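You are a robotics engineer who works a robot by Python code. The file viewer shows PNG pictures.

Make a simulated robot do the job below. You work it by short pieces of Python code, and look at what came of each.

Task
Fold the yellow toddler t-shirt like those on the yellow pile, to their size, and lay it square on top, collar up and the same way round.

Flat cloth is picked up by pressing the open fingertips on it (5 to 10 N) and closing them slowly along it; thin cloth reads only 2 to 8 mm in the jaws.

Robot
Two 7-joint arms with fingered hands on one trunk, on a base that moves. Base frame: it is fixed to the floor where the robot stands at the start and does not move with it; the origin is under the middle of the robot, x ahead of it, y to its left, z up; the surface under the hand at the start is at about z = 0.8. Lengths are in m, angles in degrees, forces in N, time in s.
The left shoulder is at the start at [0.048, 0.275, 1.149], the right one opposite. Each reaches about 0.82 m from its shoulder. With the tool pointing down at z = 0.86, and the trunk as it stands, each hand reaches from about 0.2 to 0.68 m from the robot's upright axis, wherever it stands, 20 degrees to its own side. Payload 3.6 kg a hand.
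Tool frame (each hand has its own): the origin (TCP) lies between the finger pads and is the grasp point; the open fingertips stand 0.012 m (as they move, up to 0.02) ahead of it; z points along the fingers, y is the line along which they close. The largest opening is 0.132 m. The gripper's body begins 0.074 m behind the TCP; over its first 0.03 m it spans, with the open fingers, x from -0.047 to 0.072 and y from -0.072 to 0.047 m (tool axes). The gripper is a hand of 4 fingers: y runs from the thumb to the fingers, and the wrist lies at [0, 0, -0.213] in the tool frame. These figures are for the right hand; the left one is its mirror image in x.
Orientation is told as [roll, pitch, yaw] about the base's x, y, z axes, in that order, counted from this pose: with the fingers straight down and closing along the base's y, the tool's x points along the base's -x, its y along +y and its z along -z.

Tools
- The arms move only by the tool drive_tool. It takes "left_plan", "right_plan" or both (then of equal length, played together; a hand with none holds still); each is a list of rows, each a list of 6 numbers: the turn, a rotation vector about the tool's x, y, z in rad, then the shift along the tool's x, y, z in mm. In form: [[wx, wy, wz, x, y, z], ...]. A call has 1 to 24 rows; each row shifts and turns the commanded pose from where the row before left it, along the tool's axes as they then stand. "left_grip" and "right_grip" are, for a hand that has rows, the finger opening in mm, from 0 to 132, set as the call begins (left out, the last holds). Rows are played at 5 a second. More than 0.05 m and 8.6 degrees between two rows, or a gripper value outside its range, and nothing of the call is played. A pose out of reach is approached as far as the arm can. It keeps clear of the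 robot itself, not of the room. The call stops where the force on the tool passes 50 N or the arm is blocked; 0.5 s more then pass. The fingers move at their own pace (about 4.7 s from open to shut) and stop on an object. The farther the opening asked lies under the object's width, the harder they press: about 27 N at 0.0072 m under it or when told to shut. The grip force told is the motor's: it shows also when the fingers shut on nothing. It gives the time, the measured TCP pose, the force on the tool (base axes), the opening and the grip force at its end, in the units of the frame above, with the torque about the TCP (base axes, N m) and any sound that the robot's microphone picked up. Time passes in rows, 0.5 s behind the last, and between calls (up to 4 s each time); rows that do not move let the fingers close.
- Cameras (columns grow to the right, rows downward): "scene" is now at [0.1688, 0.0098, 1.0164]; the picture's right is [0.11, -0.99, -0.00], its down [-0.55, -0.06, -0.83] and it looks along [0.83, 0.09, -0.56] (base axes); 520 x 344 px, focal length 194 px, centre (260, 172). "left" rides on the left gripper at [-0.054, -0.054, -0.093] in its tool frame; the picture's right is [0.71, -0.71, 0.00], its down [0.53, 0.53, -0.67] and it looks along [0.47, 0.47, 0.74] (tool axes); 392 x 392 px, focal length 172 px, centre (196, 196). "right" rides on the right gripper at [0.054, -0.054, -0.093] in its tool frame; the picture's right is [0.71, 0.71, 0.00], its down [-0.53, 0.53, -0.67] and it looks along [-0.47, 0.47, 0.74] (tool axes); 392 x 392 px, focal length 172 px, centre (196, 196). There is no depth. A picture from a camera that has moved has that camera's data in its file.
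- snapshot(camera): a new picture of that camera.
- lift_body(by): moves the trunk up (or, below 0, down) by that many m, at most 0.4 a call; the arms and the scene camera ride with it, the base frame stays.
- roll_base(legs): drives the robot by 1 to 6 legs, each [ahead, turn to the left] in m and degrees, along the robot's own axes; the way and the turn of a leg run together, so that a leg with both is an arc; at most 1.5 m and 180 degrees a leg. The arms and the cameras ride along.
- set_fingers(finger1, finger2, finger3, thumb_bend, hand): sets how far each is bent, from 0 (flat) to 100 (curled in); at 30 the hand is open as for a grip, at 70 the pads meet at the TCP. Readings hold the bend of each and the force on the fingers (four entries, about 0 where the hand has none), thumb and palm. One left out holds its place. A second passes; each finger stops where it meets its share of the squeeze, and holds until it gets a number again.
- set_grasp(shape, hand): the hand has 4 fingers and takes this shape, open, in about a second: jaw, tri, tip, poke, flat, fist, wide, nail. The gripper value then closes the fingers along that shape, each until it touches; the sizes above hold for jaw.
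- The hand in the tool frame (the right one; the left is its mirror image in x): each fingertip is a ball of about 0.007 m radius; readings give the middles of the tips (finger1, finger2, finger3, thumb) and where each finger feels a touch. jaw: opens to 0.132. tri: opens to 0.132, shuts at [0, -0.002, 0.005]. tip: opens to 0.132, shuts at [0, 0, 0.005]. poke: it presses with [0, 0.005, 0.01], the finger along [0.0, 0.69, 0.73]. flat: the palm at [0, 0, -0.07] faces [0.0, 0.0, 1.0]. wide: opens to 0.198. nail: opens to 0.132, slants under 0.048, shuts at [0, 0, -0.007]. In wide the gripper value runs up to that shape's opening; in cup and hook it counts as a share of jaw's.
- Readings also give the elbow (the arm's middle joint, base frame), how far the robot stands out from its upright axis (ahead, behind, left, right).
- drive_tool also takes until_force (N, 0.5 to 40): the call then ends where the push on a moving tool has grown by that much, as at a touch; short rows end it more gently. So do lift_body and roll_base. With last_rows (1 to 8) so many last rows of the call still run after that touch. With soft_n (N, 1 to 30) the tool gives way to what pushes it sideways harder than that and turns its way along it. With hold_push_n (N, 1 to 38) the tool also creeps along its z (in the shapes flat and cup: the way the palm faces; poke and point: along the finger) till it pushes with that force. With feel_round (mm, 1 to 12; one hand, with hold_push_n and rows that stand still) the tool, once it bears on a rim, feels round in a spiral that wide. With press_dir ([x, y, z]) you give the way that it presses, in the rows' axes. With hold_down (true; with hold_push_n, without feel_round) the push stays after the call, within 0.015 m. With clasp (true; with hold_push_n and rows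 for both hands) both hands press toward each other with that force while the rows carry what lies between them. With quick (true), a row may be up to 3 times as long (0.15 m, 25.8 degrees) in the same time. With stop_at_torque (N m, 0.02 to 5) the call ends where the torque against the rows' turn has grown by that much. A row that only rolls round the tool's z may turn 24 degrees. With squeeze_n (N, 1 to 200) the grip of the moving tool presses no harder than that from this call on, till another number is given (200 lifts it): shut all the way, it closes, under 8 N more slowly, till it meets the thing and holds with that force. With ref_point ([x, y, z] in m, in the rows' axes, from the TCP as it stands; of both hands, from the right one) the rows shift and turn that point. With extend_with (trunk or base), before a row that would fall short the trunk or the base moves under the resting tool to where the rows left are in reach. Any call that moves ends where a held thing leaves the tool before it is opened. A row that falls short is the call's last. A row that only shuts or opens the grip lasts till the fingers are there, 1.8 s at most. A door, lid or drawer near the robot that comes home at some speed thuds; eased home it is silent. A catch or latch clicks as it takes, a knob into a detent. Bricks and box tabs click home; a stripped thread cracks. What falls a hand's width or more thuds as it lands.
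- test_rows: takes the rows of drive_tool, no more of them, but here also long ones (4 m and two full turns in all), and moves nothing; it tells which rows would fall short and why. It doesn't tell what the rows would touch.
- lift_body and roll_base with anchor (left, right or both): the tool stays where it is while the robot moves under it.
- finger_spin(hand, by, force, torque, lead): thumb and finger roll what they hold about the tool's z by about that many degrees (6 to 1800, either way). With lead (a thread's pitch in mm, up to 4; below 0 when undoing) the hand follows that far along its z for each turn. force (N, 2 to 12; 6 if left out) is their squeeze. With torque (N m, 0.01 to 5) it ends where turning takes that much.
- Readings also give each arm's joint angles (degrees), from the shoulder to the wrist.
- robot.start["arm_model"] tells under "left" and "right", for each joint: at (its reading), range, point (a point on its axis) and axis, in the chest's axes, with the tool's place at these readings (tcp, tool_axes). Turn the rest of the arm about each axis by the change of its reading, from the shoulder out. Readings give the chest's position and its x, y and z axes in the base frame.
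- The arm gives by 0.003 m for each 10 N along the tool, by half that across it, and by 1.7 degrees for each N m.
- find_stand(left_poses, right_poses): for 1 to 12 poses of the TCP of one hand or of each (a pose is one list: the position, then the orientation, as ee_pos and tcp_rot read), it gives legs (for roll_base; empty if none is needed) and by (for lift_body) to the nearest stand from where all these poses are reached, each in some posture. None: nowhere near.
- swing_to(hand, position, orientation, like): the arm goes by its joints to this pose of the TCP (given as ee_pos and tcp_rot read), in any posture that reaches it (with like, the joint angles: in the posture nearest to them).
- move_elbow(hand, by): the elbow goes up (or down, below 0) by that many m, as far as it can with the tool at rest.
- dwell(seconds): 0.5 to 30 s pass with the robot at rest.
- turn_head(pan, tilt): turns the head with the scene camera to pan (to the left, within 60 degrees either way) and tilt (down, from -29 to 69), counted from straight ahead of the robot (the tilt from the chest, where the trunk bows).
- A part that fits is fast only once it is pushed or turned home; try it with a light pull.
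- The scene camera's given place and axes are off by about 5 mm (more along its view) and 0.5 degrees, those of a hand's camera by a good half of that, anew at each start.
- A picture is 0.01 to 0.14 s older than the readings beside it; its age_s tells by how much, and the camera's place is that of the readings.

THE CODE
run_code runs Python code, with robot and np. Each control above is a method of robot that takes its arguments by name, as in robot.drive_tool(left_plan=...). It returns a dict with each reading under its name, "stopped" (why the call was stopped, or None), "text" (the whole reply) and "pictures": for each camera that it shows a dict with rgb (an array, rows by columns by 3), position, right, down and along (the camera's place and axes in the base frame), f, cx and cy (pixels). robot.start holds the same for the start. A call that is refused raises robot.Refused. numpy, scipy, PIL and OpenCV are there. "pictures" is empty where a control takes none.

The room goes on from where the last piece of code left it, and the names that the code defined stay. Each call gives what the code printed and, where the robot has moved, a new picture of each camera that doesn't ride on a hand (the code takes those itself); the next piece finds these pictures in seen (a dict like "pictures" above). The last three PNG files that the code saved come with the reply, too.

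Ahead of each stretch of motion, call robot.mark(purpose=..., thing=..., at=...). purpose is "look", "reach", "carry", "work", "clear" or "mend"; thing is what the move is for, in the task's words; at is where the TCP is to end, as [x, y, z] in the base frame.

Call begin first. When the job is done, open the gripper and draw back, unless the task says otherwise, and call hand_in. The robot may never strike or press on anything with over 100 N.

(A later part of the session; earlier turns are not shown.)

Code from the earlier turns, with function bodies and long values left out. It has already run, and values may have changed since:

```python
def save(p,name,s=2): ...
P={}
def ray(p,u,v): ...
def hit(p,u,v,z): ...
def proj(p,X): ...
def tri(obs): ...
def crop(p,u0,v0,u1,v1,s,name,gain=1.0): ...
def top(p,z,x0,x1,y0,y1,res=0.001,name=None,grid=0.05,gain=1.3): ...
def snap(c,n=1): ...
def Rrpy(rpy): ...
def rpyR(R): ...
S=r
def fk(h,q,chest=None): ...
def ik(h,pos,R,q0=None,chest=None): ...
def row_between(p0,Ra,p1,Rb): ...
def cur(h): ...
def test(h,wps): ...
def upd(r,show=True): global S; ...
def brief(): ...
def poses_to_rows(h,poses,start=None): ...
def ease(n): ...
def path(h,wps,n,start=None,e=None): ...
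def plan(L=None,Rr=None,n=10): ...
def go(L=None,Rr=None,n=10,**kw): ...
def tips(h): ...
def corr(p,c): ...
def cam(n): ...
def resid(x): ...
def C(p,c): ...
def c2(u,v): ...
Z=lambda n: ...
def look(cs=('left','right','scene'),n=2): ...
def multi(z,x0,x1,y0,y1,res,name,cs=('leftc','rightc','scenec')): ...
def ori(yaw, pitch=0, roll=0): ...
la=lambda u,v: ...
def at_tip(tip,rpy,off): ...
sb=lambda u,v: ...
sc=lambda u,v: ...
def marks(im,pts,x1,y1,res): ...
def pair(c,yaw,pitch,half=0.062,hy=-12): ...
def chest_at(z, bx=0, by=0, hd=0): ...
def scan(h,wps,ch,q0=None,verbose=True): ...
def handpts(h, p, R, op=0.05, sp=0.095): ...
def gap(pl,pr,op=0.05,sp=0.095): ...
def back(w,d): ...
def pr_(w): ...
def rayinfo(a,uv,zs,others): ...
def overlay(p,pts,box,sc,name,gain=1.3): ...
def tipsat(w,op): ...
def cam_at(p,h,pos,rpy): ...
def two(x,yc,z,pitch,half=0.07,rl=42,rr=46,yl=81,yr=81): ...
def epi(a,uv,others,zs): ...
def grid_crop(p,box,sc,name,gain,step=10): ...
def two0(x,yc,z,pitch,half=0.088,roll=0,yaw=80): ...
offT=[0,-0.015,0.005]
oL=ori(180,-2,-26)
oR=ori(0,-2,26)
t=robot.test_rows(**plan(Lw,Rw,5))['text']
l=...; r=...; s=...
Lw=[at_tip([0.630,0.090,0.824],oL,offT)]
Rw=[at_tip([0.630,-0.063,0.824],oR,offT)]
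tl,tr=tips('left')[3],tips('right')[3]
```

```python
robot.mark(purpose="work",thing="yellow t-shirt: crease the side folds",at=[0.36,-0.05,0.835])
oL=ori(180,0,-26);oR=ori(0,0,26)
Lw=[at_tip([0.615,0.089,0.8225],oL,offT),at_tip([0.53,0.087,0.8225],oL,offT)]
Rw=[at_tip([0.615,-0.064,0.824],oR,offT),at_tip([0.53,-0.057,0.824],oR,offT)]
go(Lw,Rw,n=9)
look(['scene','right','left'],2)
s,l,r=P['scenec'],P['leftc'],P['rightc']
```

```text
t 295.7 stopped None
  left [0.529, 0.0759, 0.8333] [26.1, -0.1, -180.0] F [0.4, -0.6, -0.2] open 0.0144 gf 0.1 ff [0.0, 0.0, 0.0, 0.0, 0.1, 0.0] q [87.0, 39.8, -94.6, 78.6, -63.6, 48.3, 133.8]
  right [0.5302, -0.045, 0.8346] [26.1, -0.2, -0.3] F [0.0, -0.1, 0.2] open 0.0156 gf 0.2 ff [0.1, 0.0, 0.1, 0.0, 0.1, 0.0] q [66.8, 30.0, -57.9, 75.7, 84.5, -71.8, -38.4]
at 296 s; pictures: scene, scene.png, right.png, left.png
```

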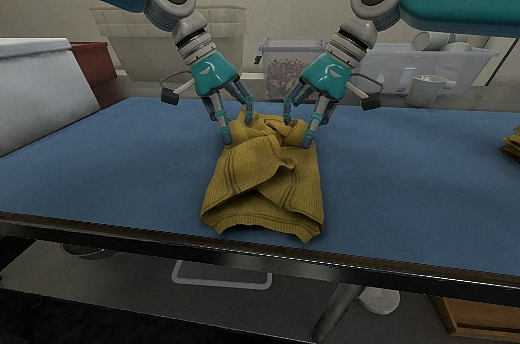

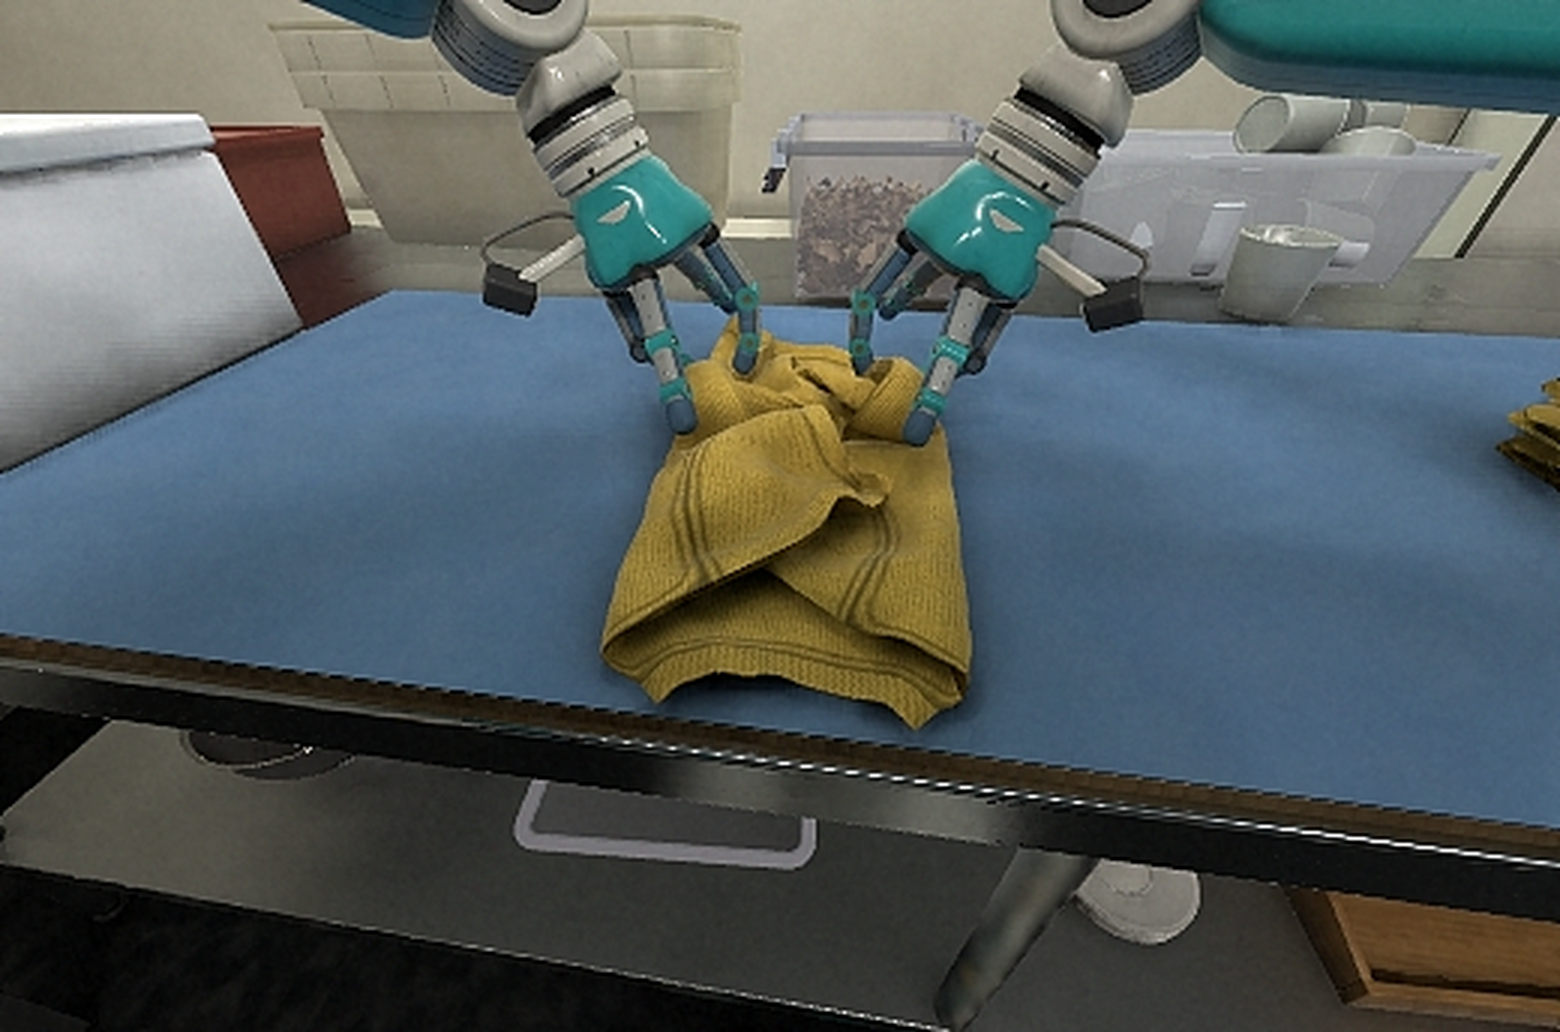

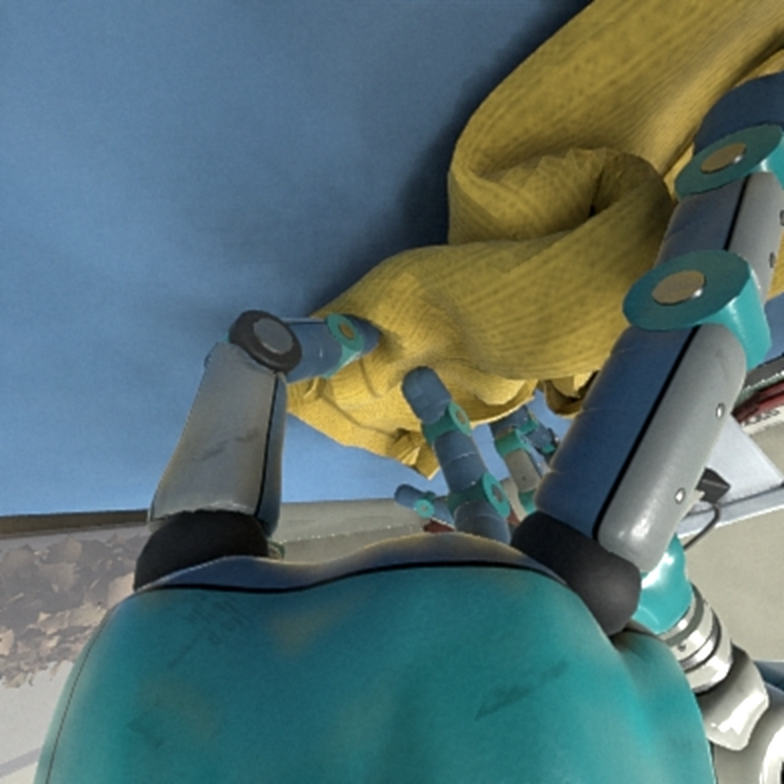

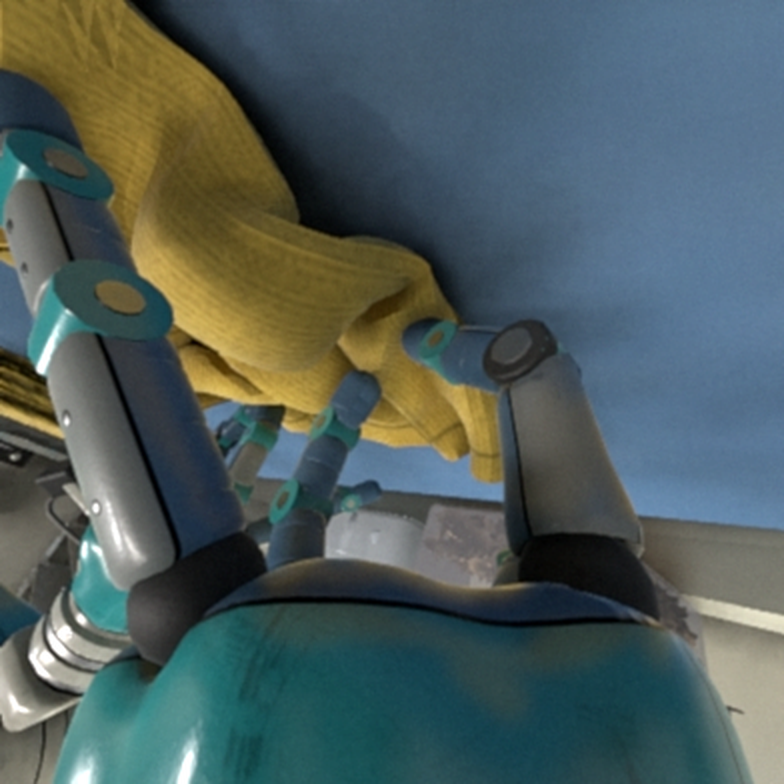

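```python
robot.mark(purpose="mend",thing="yellow t-shirt: draw the bunched hem back out",at=[0.63,-0.052,0.834])
Lw=[at_tip([0.57,0.089,0.821],ori(180,-1,-26),offT),at_tip([0.618,0.090,0.821],ori(180,-3,-26),offT)]
Rw=[at_tip([0.58,-0.061,0.823],ori(0,-1,26),offT),at_tip([0.632,-0.065,0.823],ori(0,-3,26),offT)]
go(Lw,Rw,n=10)
look(['scene','right','left'],2)
s,l,r=P['scenec'],P['leftc'],P['rightc']
```

```text
t 298.3 stopped None
  left [0.6183, 0.0783, 0.8323] [25.9, 2.6, -180.0] F [-0.6, -0.5, 0.0] open 0.0144 gf 0.0 ff [0.0, 0.0, 0.0, 0.1, 0.0, 0.0] q [84.7, 25.7, -88.7, 43.9, -57.9, 59.8, 114.1]
  right [0.6314, -0.053, 0.8339] [26.0, -2.9, -0.1] F [-0.3, 0.1, 0.2] open 0.0176 gf 0.1 ff [0.0, 0.0, 0.1, 0.1, 0.0, 0.0] q [77.8, 14.1, -53.8, 29.7, 88.7, -72.4, -67.5]
at 298 s; pictures: scene, scene.png, right.png, left.png
```

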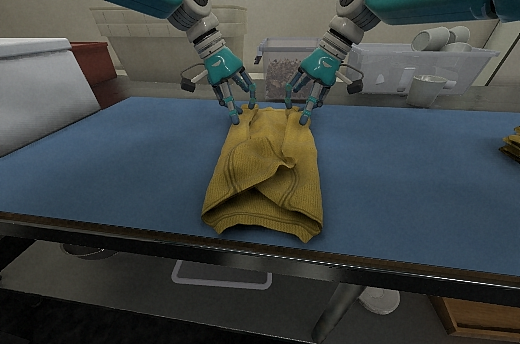

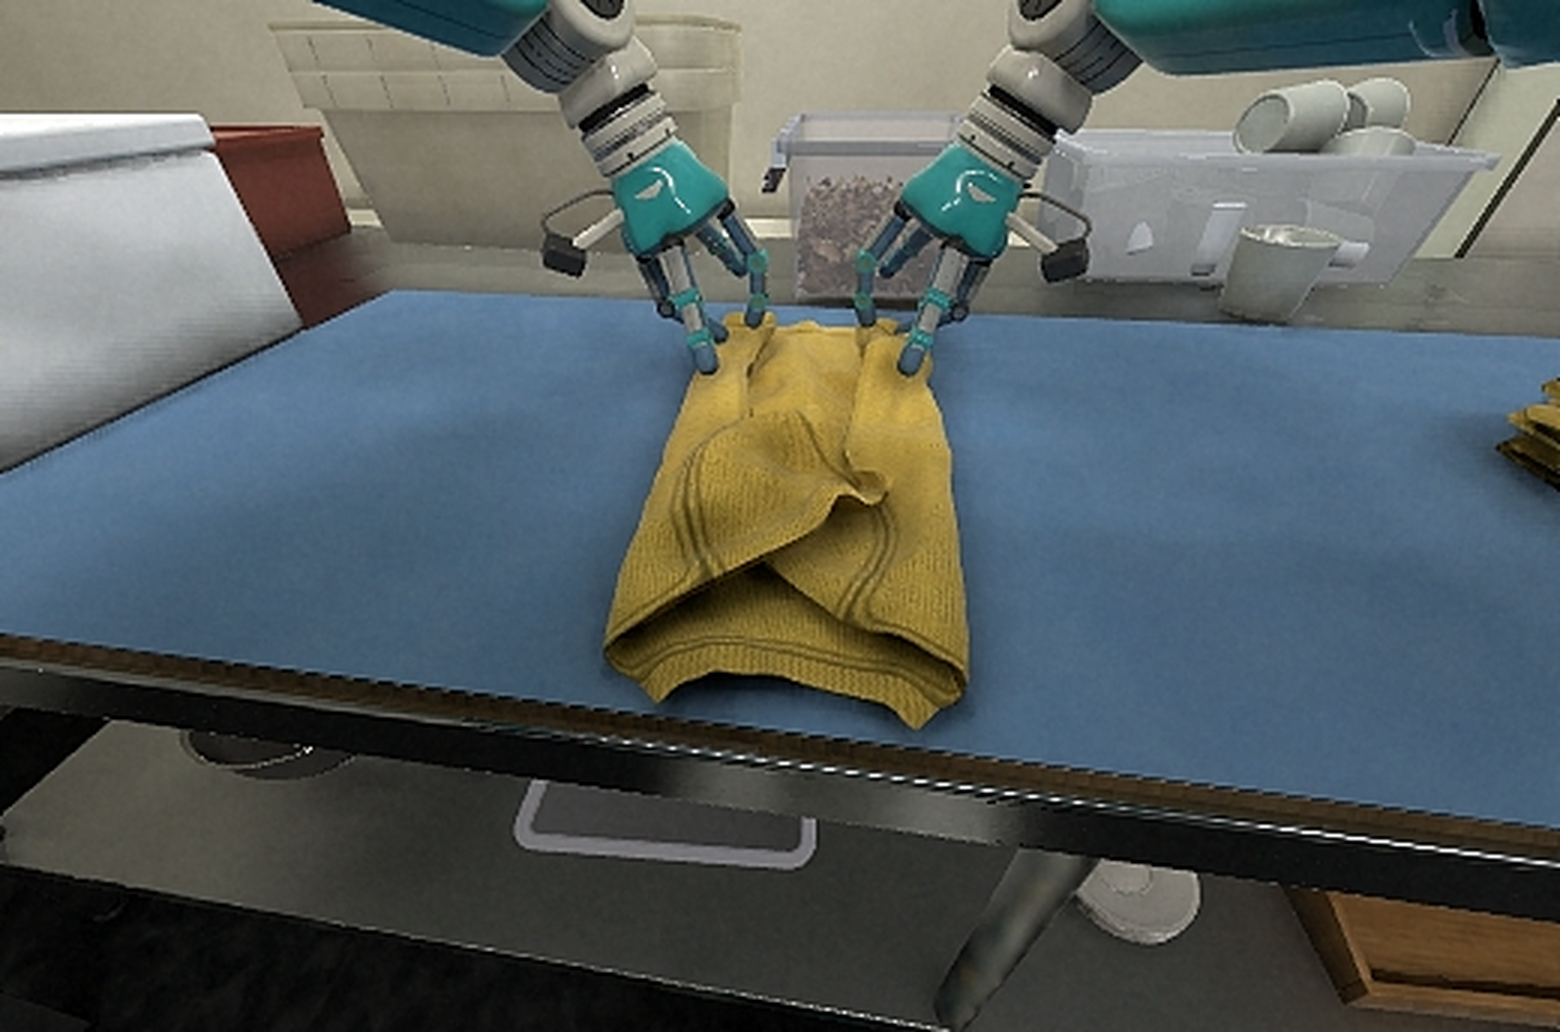

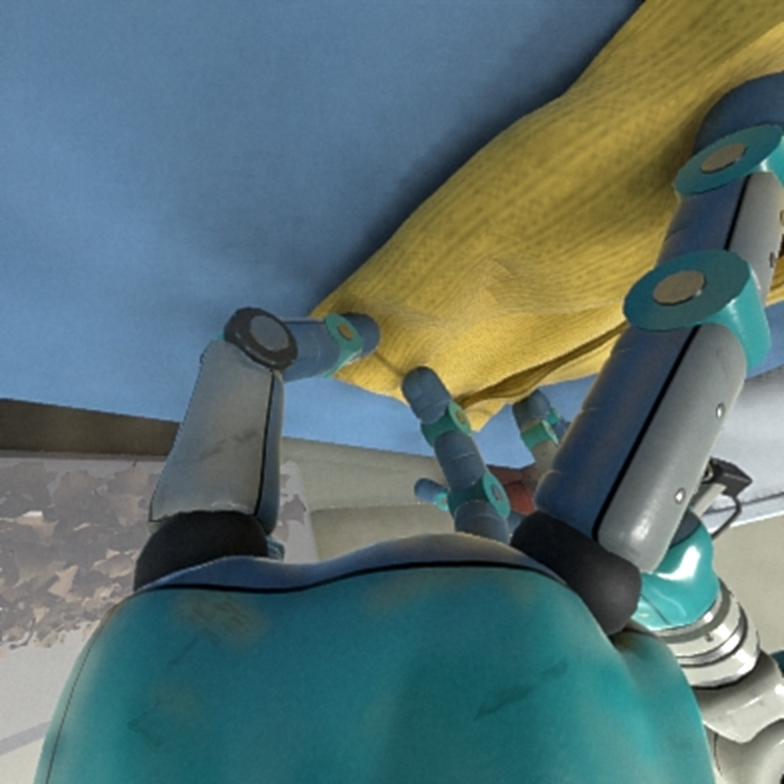

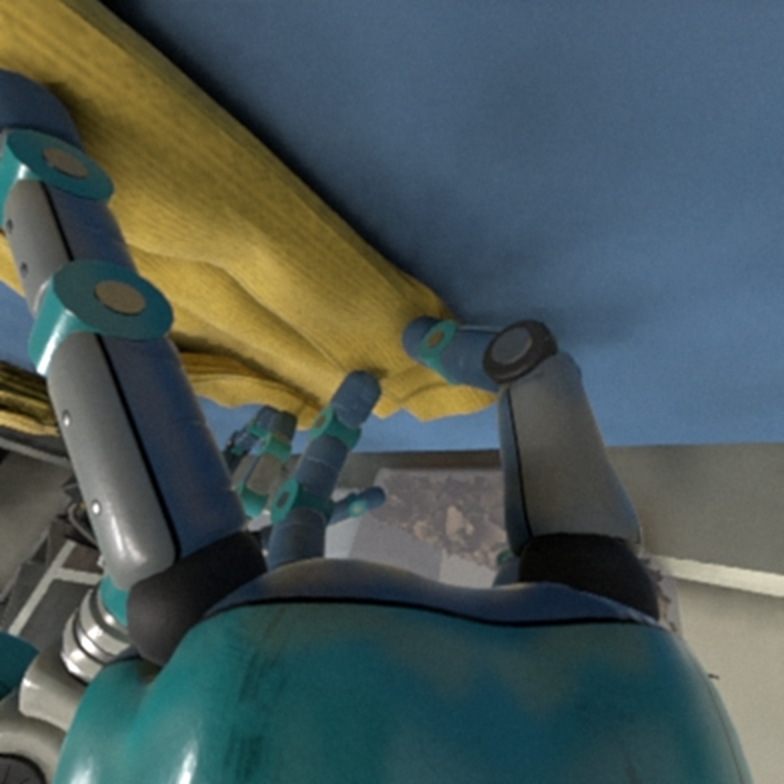

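```python
robot.mark(purpose="work",thing="yellow t-shirt: widen the folds at the shoulders",at=[0.332,-0.012,0.836])
oL=ori(180,0,-33);oR=ori(0,0,33)
Lw=[at_tip([0.612,0.090,0.865],ori(180,-3,-27),offT),at_tip([0.47,0.08,0.895],ori(180,-1,-30),offT),at_tip([0.352,0.060,0.88],oL,offT),at_tip([0.345,0.058,0.86],oL,offT)]
Rw=[at_tip([0.622,-0.065,0.865],ori(0,-3,27),offT),at_tip([0.47,-0.05,0.895],ori(0,-1,30),offT),at_tip([0.340,-0.026,0.88],oR,offT),at_tip([0.332,-0.024,0.86],oR,offT)]
g=[gap(a,b,0.016,0.095) for a,b in zip(path('left',Lw,16),path('right',Rw,16))];print(np.round(g,3))
t=robot.test_rows(**plan(Lw,Rw,16))['text'];print(t)
if t.startswith('every') and min(g)>0.005:
    go(Lw,Rw,n=16)
    look(['scene','right','left'],2)
    s,l,r=P['scenec'],P['leftc'],P['rightc']
```

```text
[0.071 0.072 0.073 0.072 0.071 0.067 0.063 0.059 0.054 0.047 0.038 0.03
 0.023 0.018 0.015 0.014]
every row is in reach
left fingertips at the last pose, as now bent (base frame): [[0.249, 0.053, 0.877], [0.345, 0.032, 0.874], [0.441, 0.053, 0.879], [0.345, 0.056, 0.858]]
right fingertips at the last pose, as now bent (base frame): [[0.235, -0.02, 0.88], [0.331, 0.001, 0.875], [0.427, -0.019, 0.879], [0.331, -0.024, 0.859]]
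t 302.0 stopped None
  left [0.3449, 0.0487, 0.8704] [33.0, 0.5, -180.0] F [-0.2, -0.3, -0.3] open 0.014 gf 0.0 ff [0.1, 0.1, 0.0, 0.0, 0.0, 0.0] q [123.9, 36.1, -136.5, 125.2, -69.1, -4.3, 168.6]
  right [0.3315, -0.0141, 0.8711] [32.8, -0.3, 0.4] F [-0.3, -0.2, 0.1] open 0.0176 gf 0.0 ff [0.0, 0.1, 0.0, 0.0, 0.0, 0.1] q [57.1, 38.9, -58.7, 125.0, 70.1, -70.4, -1.0]
at 302 s; pictures: scene, scene.png, right.png, left.png
```

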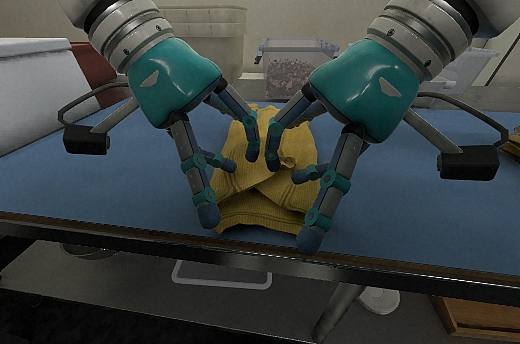

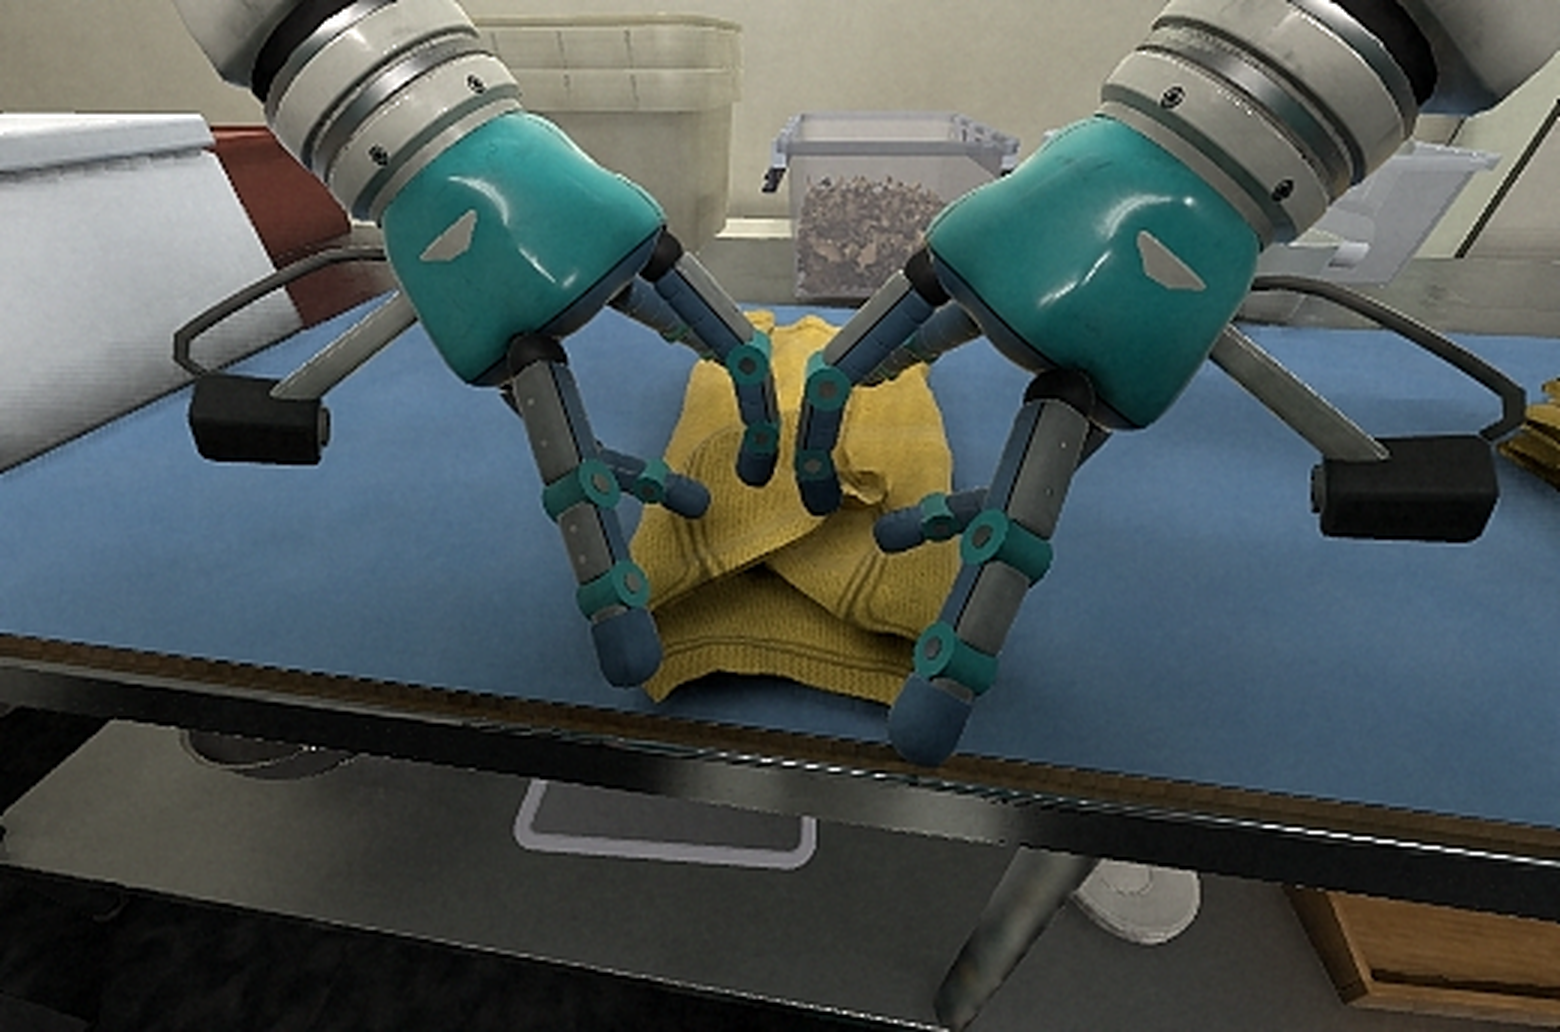

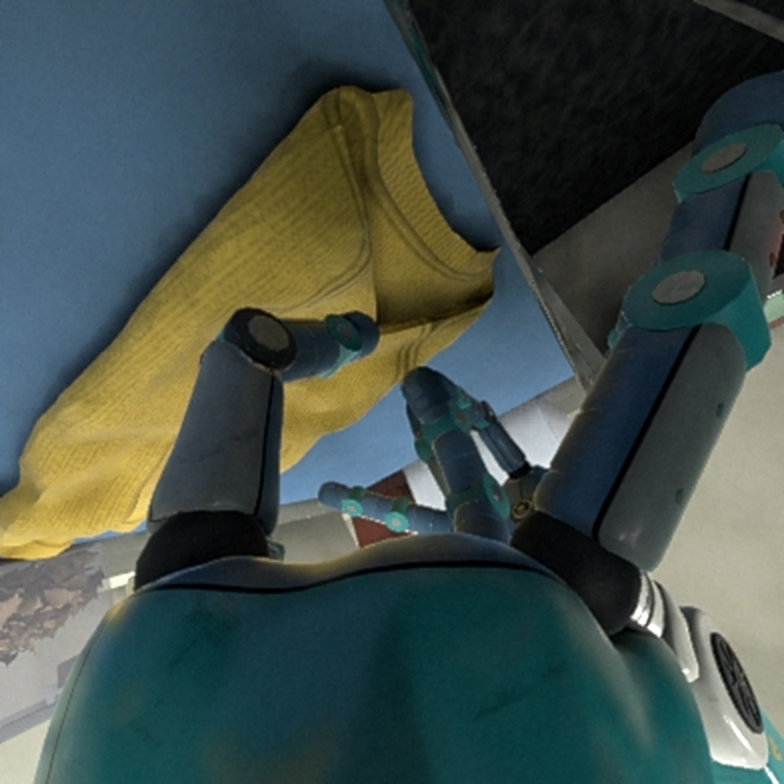

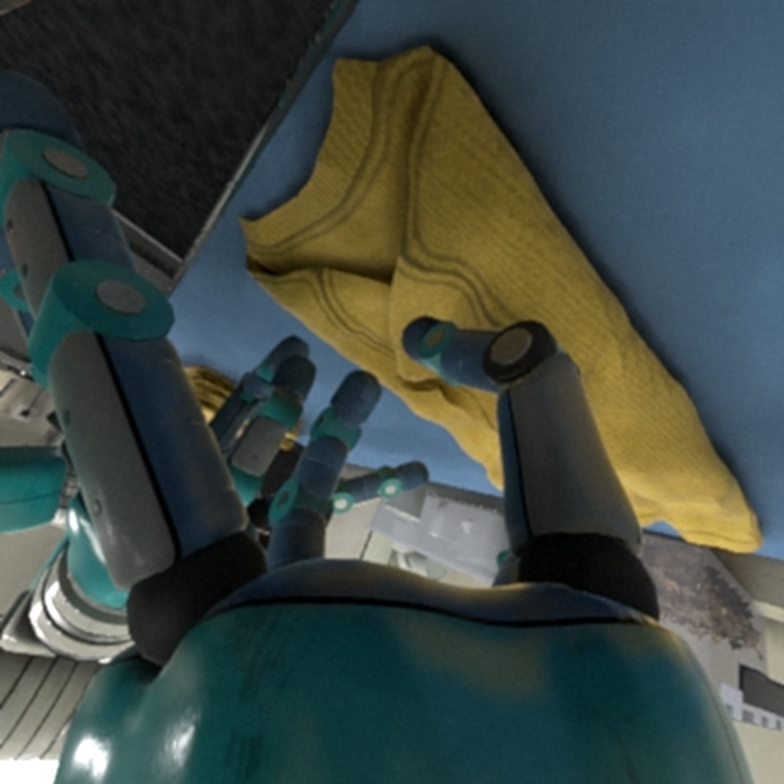

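```python
oL=ori(178,0,-30);oR=ori(0,0,30)
Lw=[at_tip([0.338,0.058,0.824],oL,offT),at_tip([0.336,0.079,0.8225],oL,offT)]
Rw=[at_tip([0.326,-0.024,0.825],oR,offT),at_tip([0.324,-0.057,0.8235],oR,offT)]
t=robot.test_rows(**plan(Lw,Rw,10))['text'];print(t[:300])
if t.startswith('every'):
    go(Lw[:1],Rw[:1],n=4)
    go(Lw[1:],Rw[1:],n=5)
    look(['scene','right','left'],2)
    s,l,r=P['scenec'],P['leftc'],P['rightc']
```

```text
every row is in reach
left fingertips at the last pose, as now bent (base frame): [[0.239, 0.075, 0.841], [0.335, 0.052, 0.837], [0.431, 0.069, 0.844], [0.336, 0.077, 0.822]]
right fingertips at the last pose, as now bent (base frame): [[0.228, -0.051, 0.844], [0.324, -0.031, 0.839], [0.42, -0.052, 
t 303.3 stopped None
  left [0.3373, 0.0468, 0.8366] [30.0, 0.7, 178.5] F [0.2, -0.1, -0.3] open 0.014 gf 0.0 ff [0.0, 0.0, 0.0, 0.0, 0.0, 0.1] q [123.9, 27.2, -140.8, 123.3, -60.1, -9.6, 161.2]
  right [0.3256, -0.0135, 0.8376] [30.4, 0.1, 0.0] F [-0.2, -0.2, 0.2] open 0.0176 gf 0.0 ff [0.1, 0.0, 0.1, 0.1, 0.0, 0.0] q [55.1, 37.1, -62.5, 123.4, 65.6, -70.3, -0.5]
t 304.7 stopped None
  left [0.3351, 0.0689, 0.8337] [30.0, 1.1, 178.0] F [-0.1, -0.7, -0.4] open 0.014 gf 0.1 ff [0.0, 0.1, 0.1, 0.1, 0.1, 0.0] q [121.3, 32.1, -141.1, 125.2, -52.2, -8.1, 147.7]
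  right [0.3242, -0.0468, 0.8356] [29.9, 0.0, -0.1] F [-0.2, -0.1, 0.0] open 0.0176 gf 0.0 ff [0.0, 0.0, 0.0, 0.0, 0.1, 0.0] q [52.8, 43.1, -61.4, 126.7, 67.4, -69.2, -3.3]
at 305 s; pictures: scene, scene.png, right.png, left.png
```

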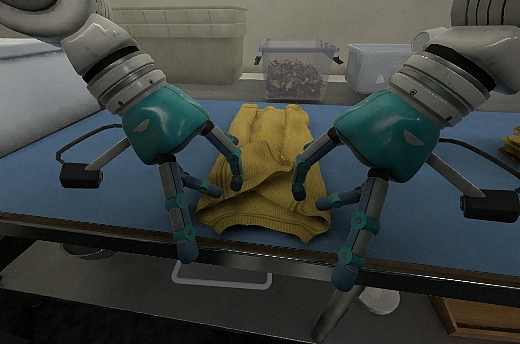

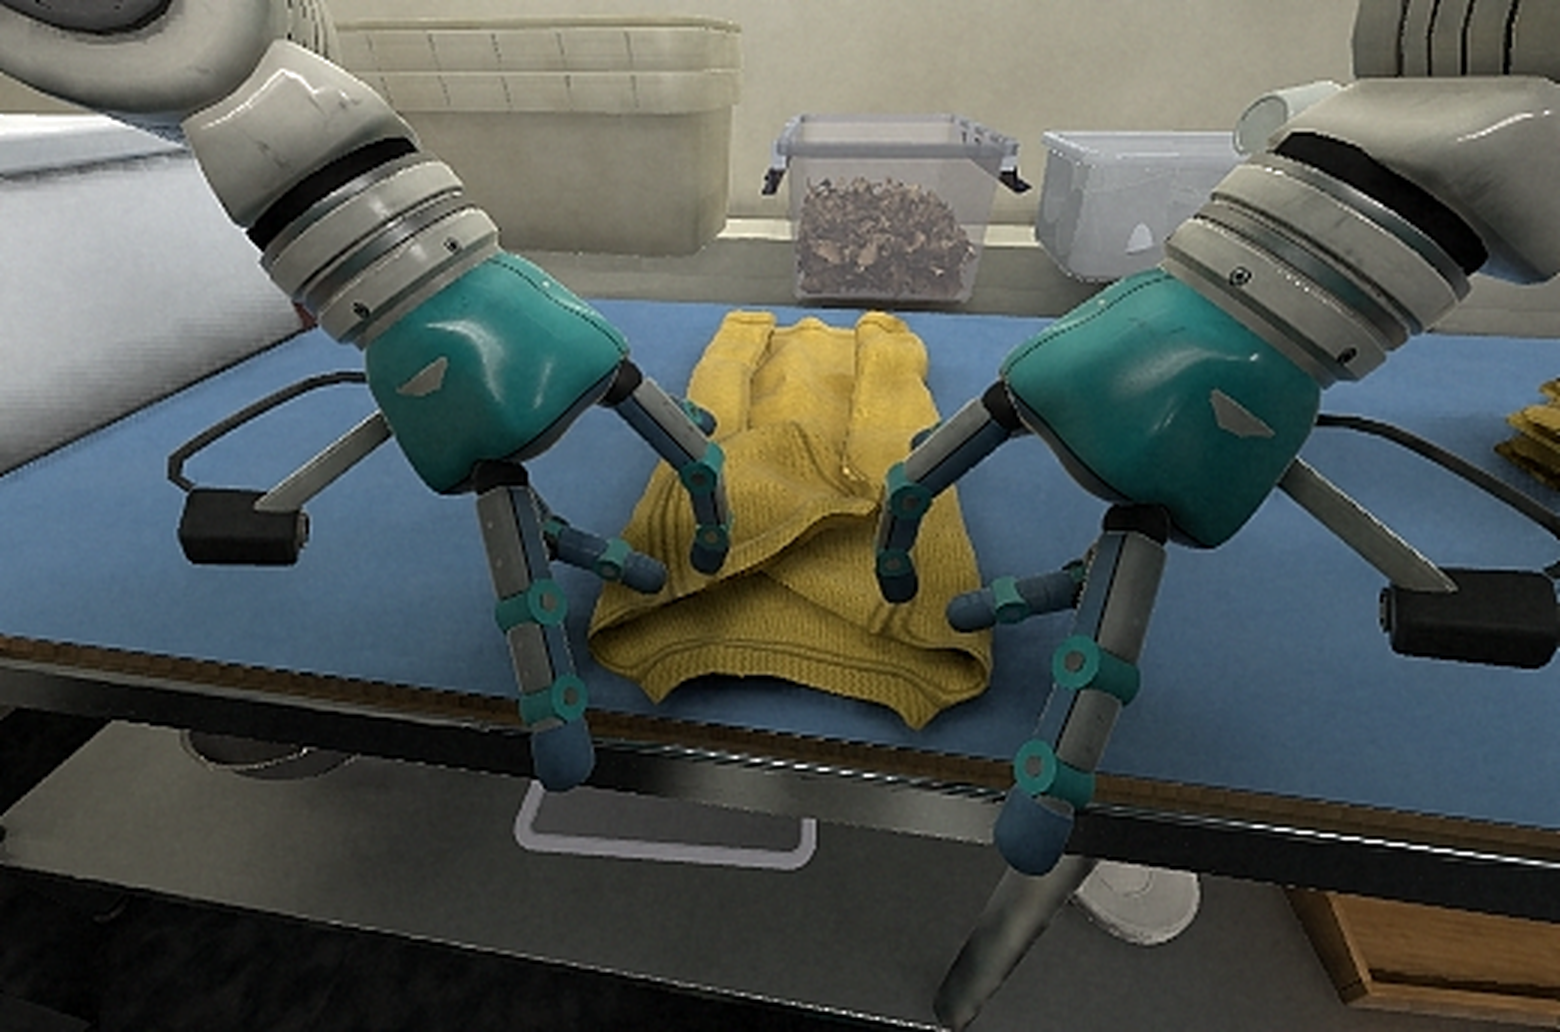

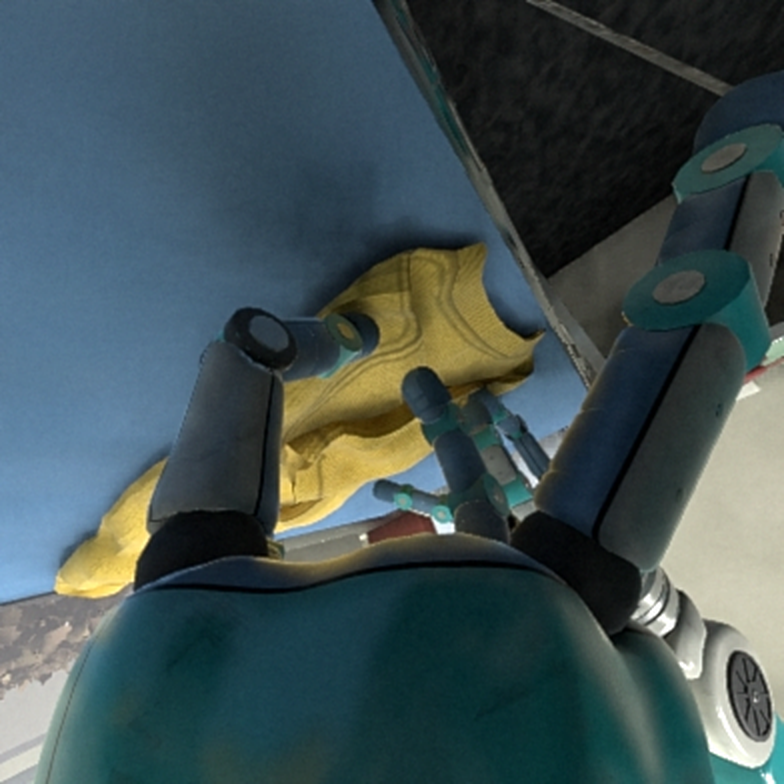

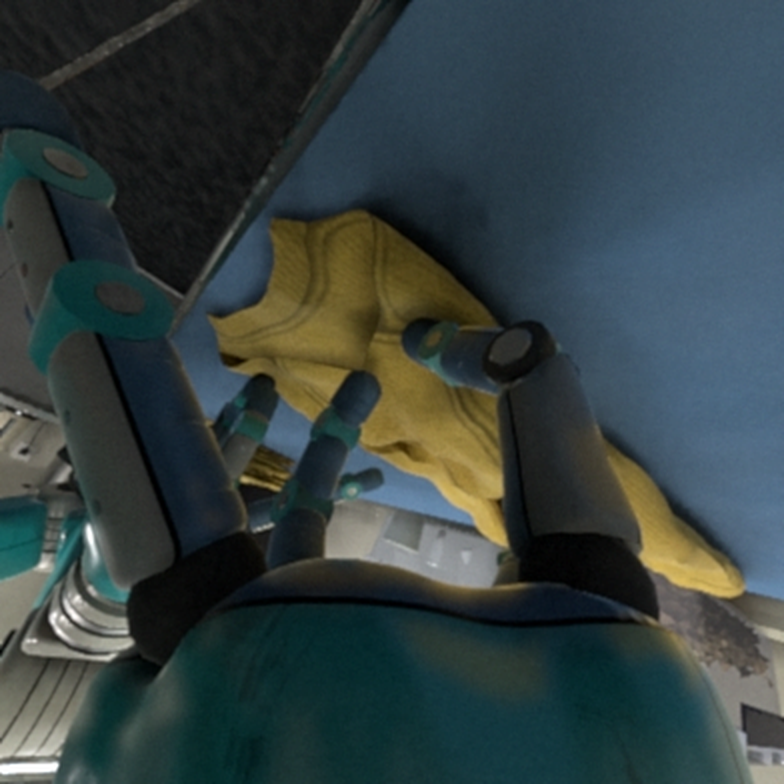

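```python
import inspect
brief()
```

```text
t 304.7 stopped None
  left [0.3351, 0.0689, 0.8337] [30.0, 1.1, 178.0] F [-0.1, -0.7, -0.4] open 0.014 gf 0.1 ff [0.0, 0.1, 0.1, 0.1, 0.1, 0.0] q [121.3, 32.1, -141.1, 125.2, -52.2, -8.1, 147.7]
  right [0.3242, -0.0468, 0.8356] [29.9, 0.0, -0.1] F [-0.2, -0.1, 0.0] open 0.0176 gf 0.0 ff [0.0, 0.0, 0.0, 0.0, 0.1, 0.0] q [52.8, 43.1, -61.4, 126.7, 67.4, -69.2, -3.3]
at 305 s; pictures: none, as the robot has not moved
```

```python
look()
print(tips('left'),tips('right'))
```

```text
[[0.23961164 0.07759401 0.83974051]
 [0.33459335 0.05263079 0.83570899]
 [0.43167102 0.07109708 0.8431937 ]
 [0.33584489 0.07818081 0.82221602]] [[ 0.22829145 -0.05161749  0.84426897]
 [ 0.32362609 -0.03185142  0.83969642]
 [ 0.42009226 -0.05131722  0.84336523]
 [ 0.32388185 -0.05719777  0.82339159]]
at 305 s; pictures: left.png, right.png, scene.png
```

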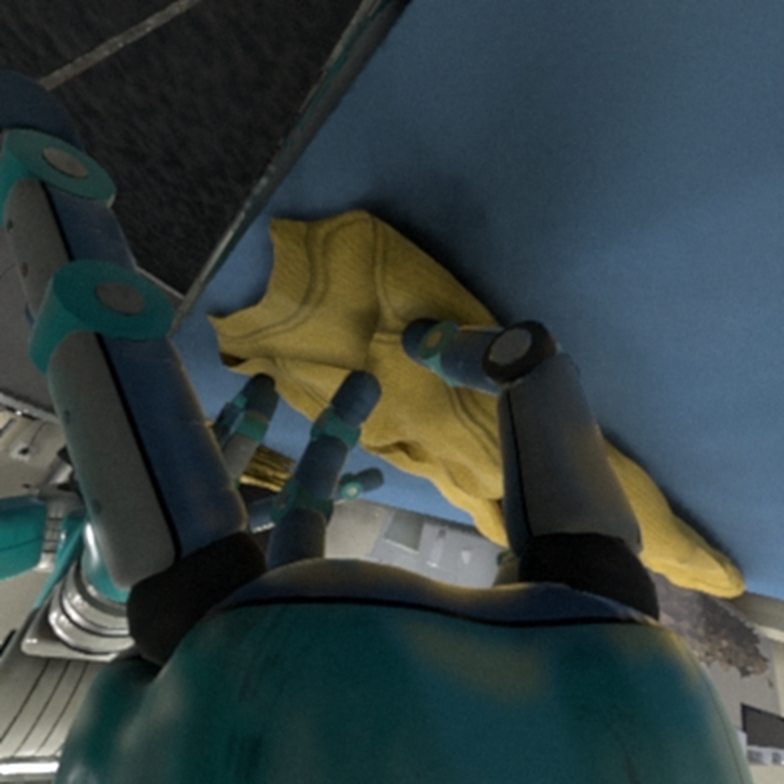

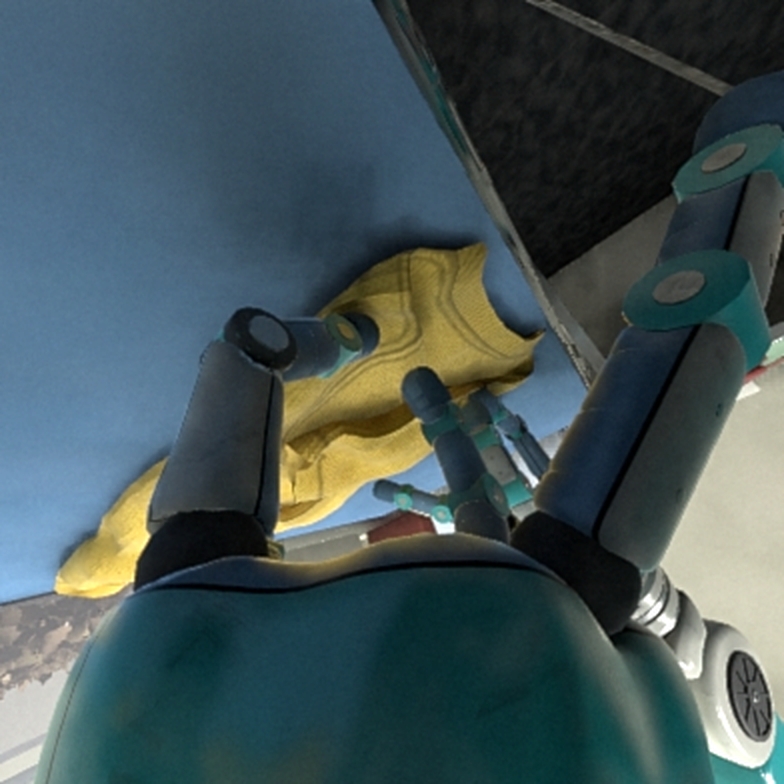

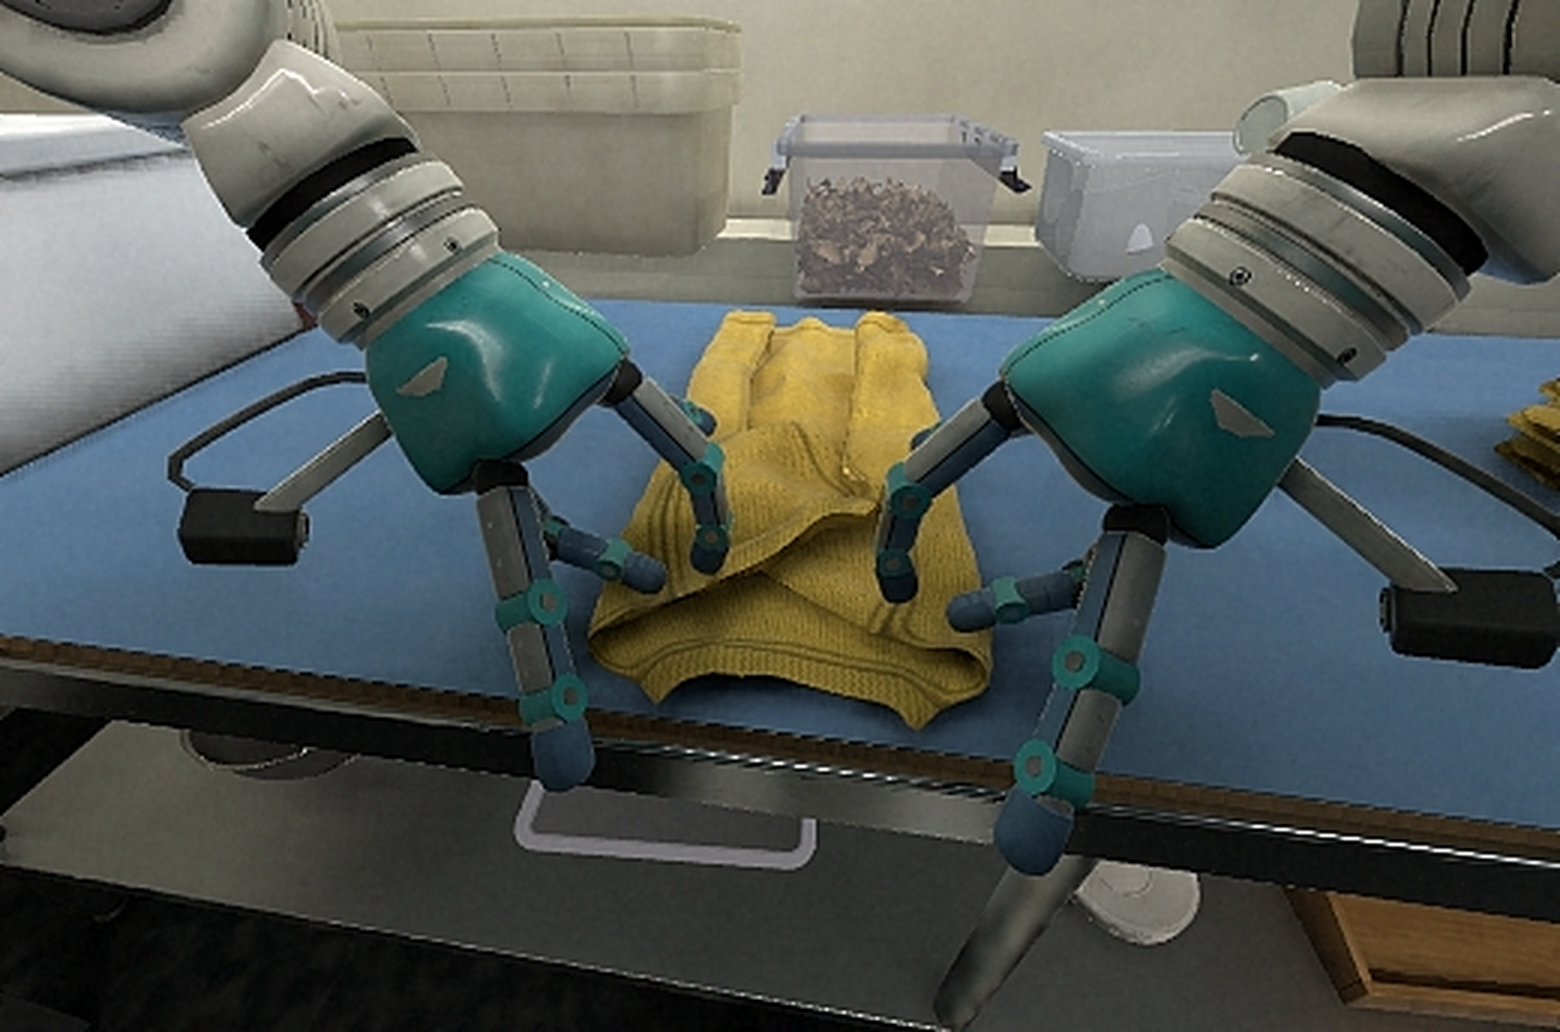

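```python
p=P['scenec']
top(p,0.816,0.24,0.70,-0.16,0.18,0.0005,'t1.png')
top(p,0.816,0.25,0.40,-0.10,0.13,0.00025,'t2.png',grid=0.02)
print(S.keys())
```

```text
dict_keys(['stopped', 'text', 'clock', 'left_ee_pos', 'left_tcp_rot', 'left_force', 'left_moment', 'left_opening', 'left_grasp_force', 'left_shape', 'left_bend', 'left_finger forces', 'left_fingertips', 'left_joint angles', 'left_elbow', 'right_ee_pos', 'right_tcp_rot', 'right_force', 'right_moment', 'right_opening', 'right_grasp_force', 'right_shape', 'right_bend', 'right_finger forces', 'right_fingertips', 'right_joint angles', 'right_elbow', "left joints allow a turn about the tool's z of", "right joints allow a turn about the tool's z of", 'trunk travel left (down, up)', 'robot x, y, heading', 'stands out', 'chest position', 'chest axes', 'head pan, tilt', 'pictures'])
at 305 s; pictures: t1.png, t2.png
```

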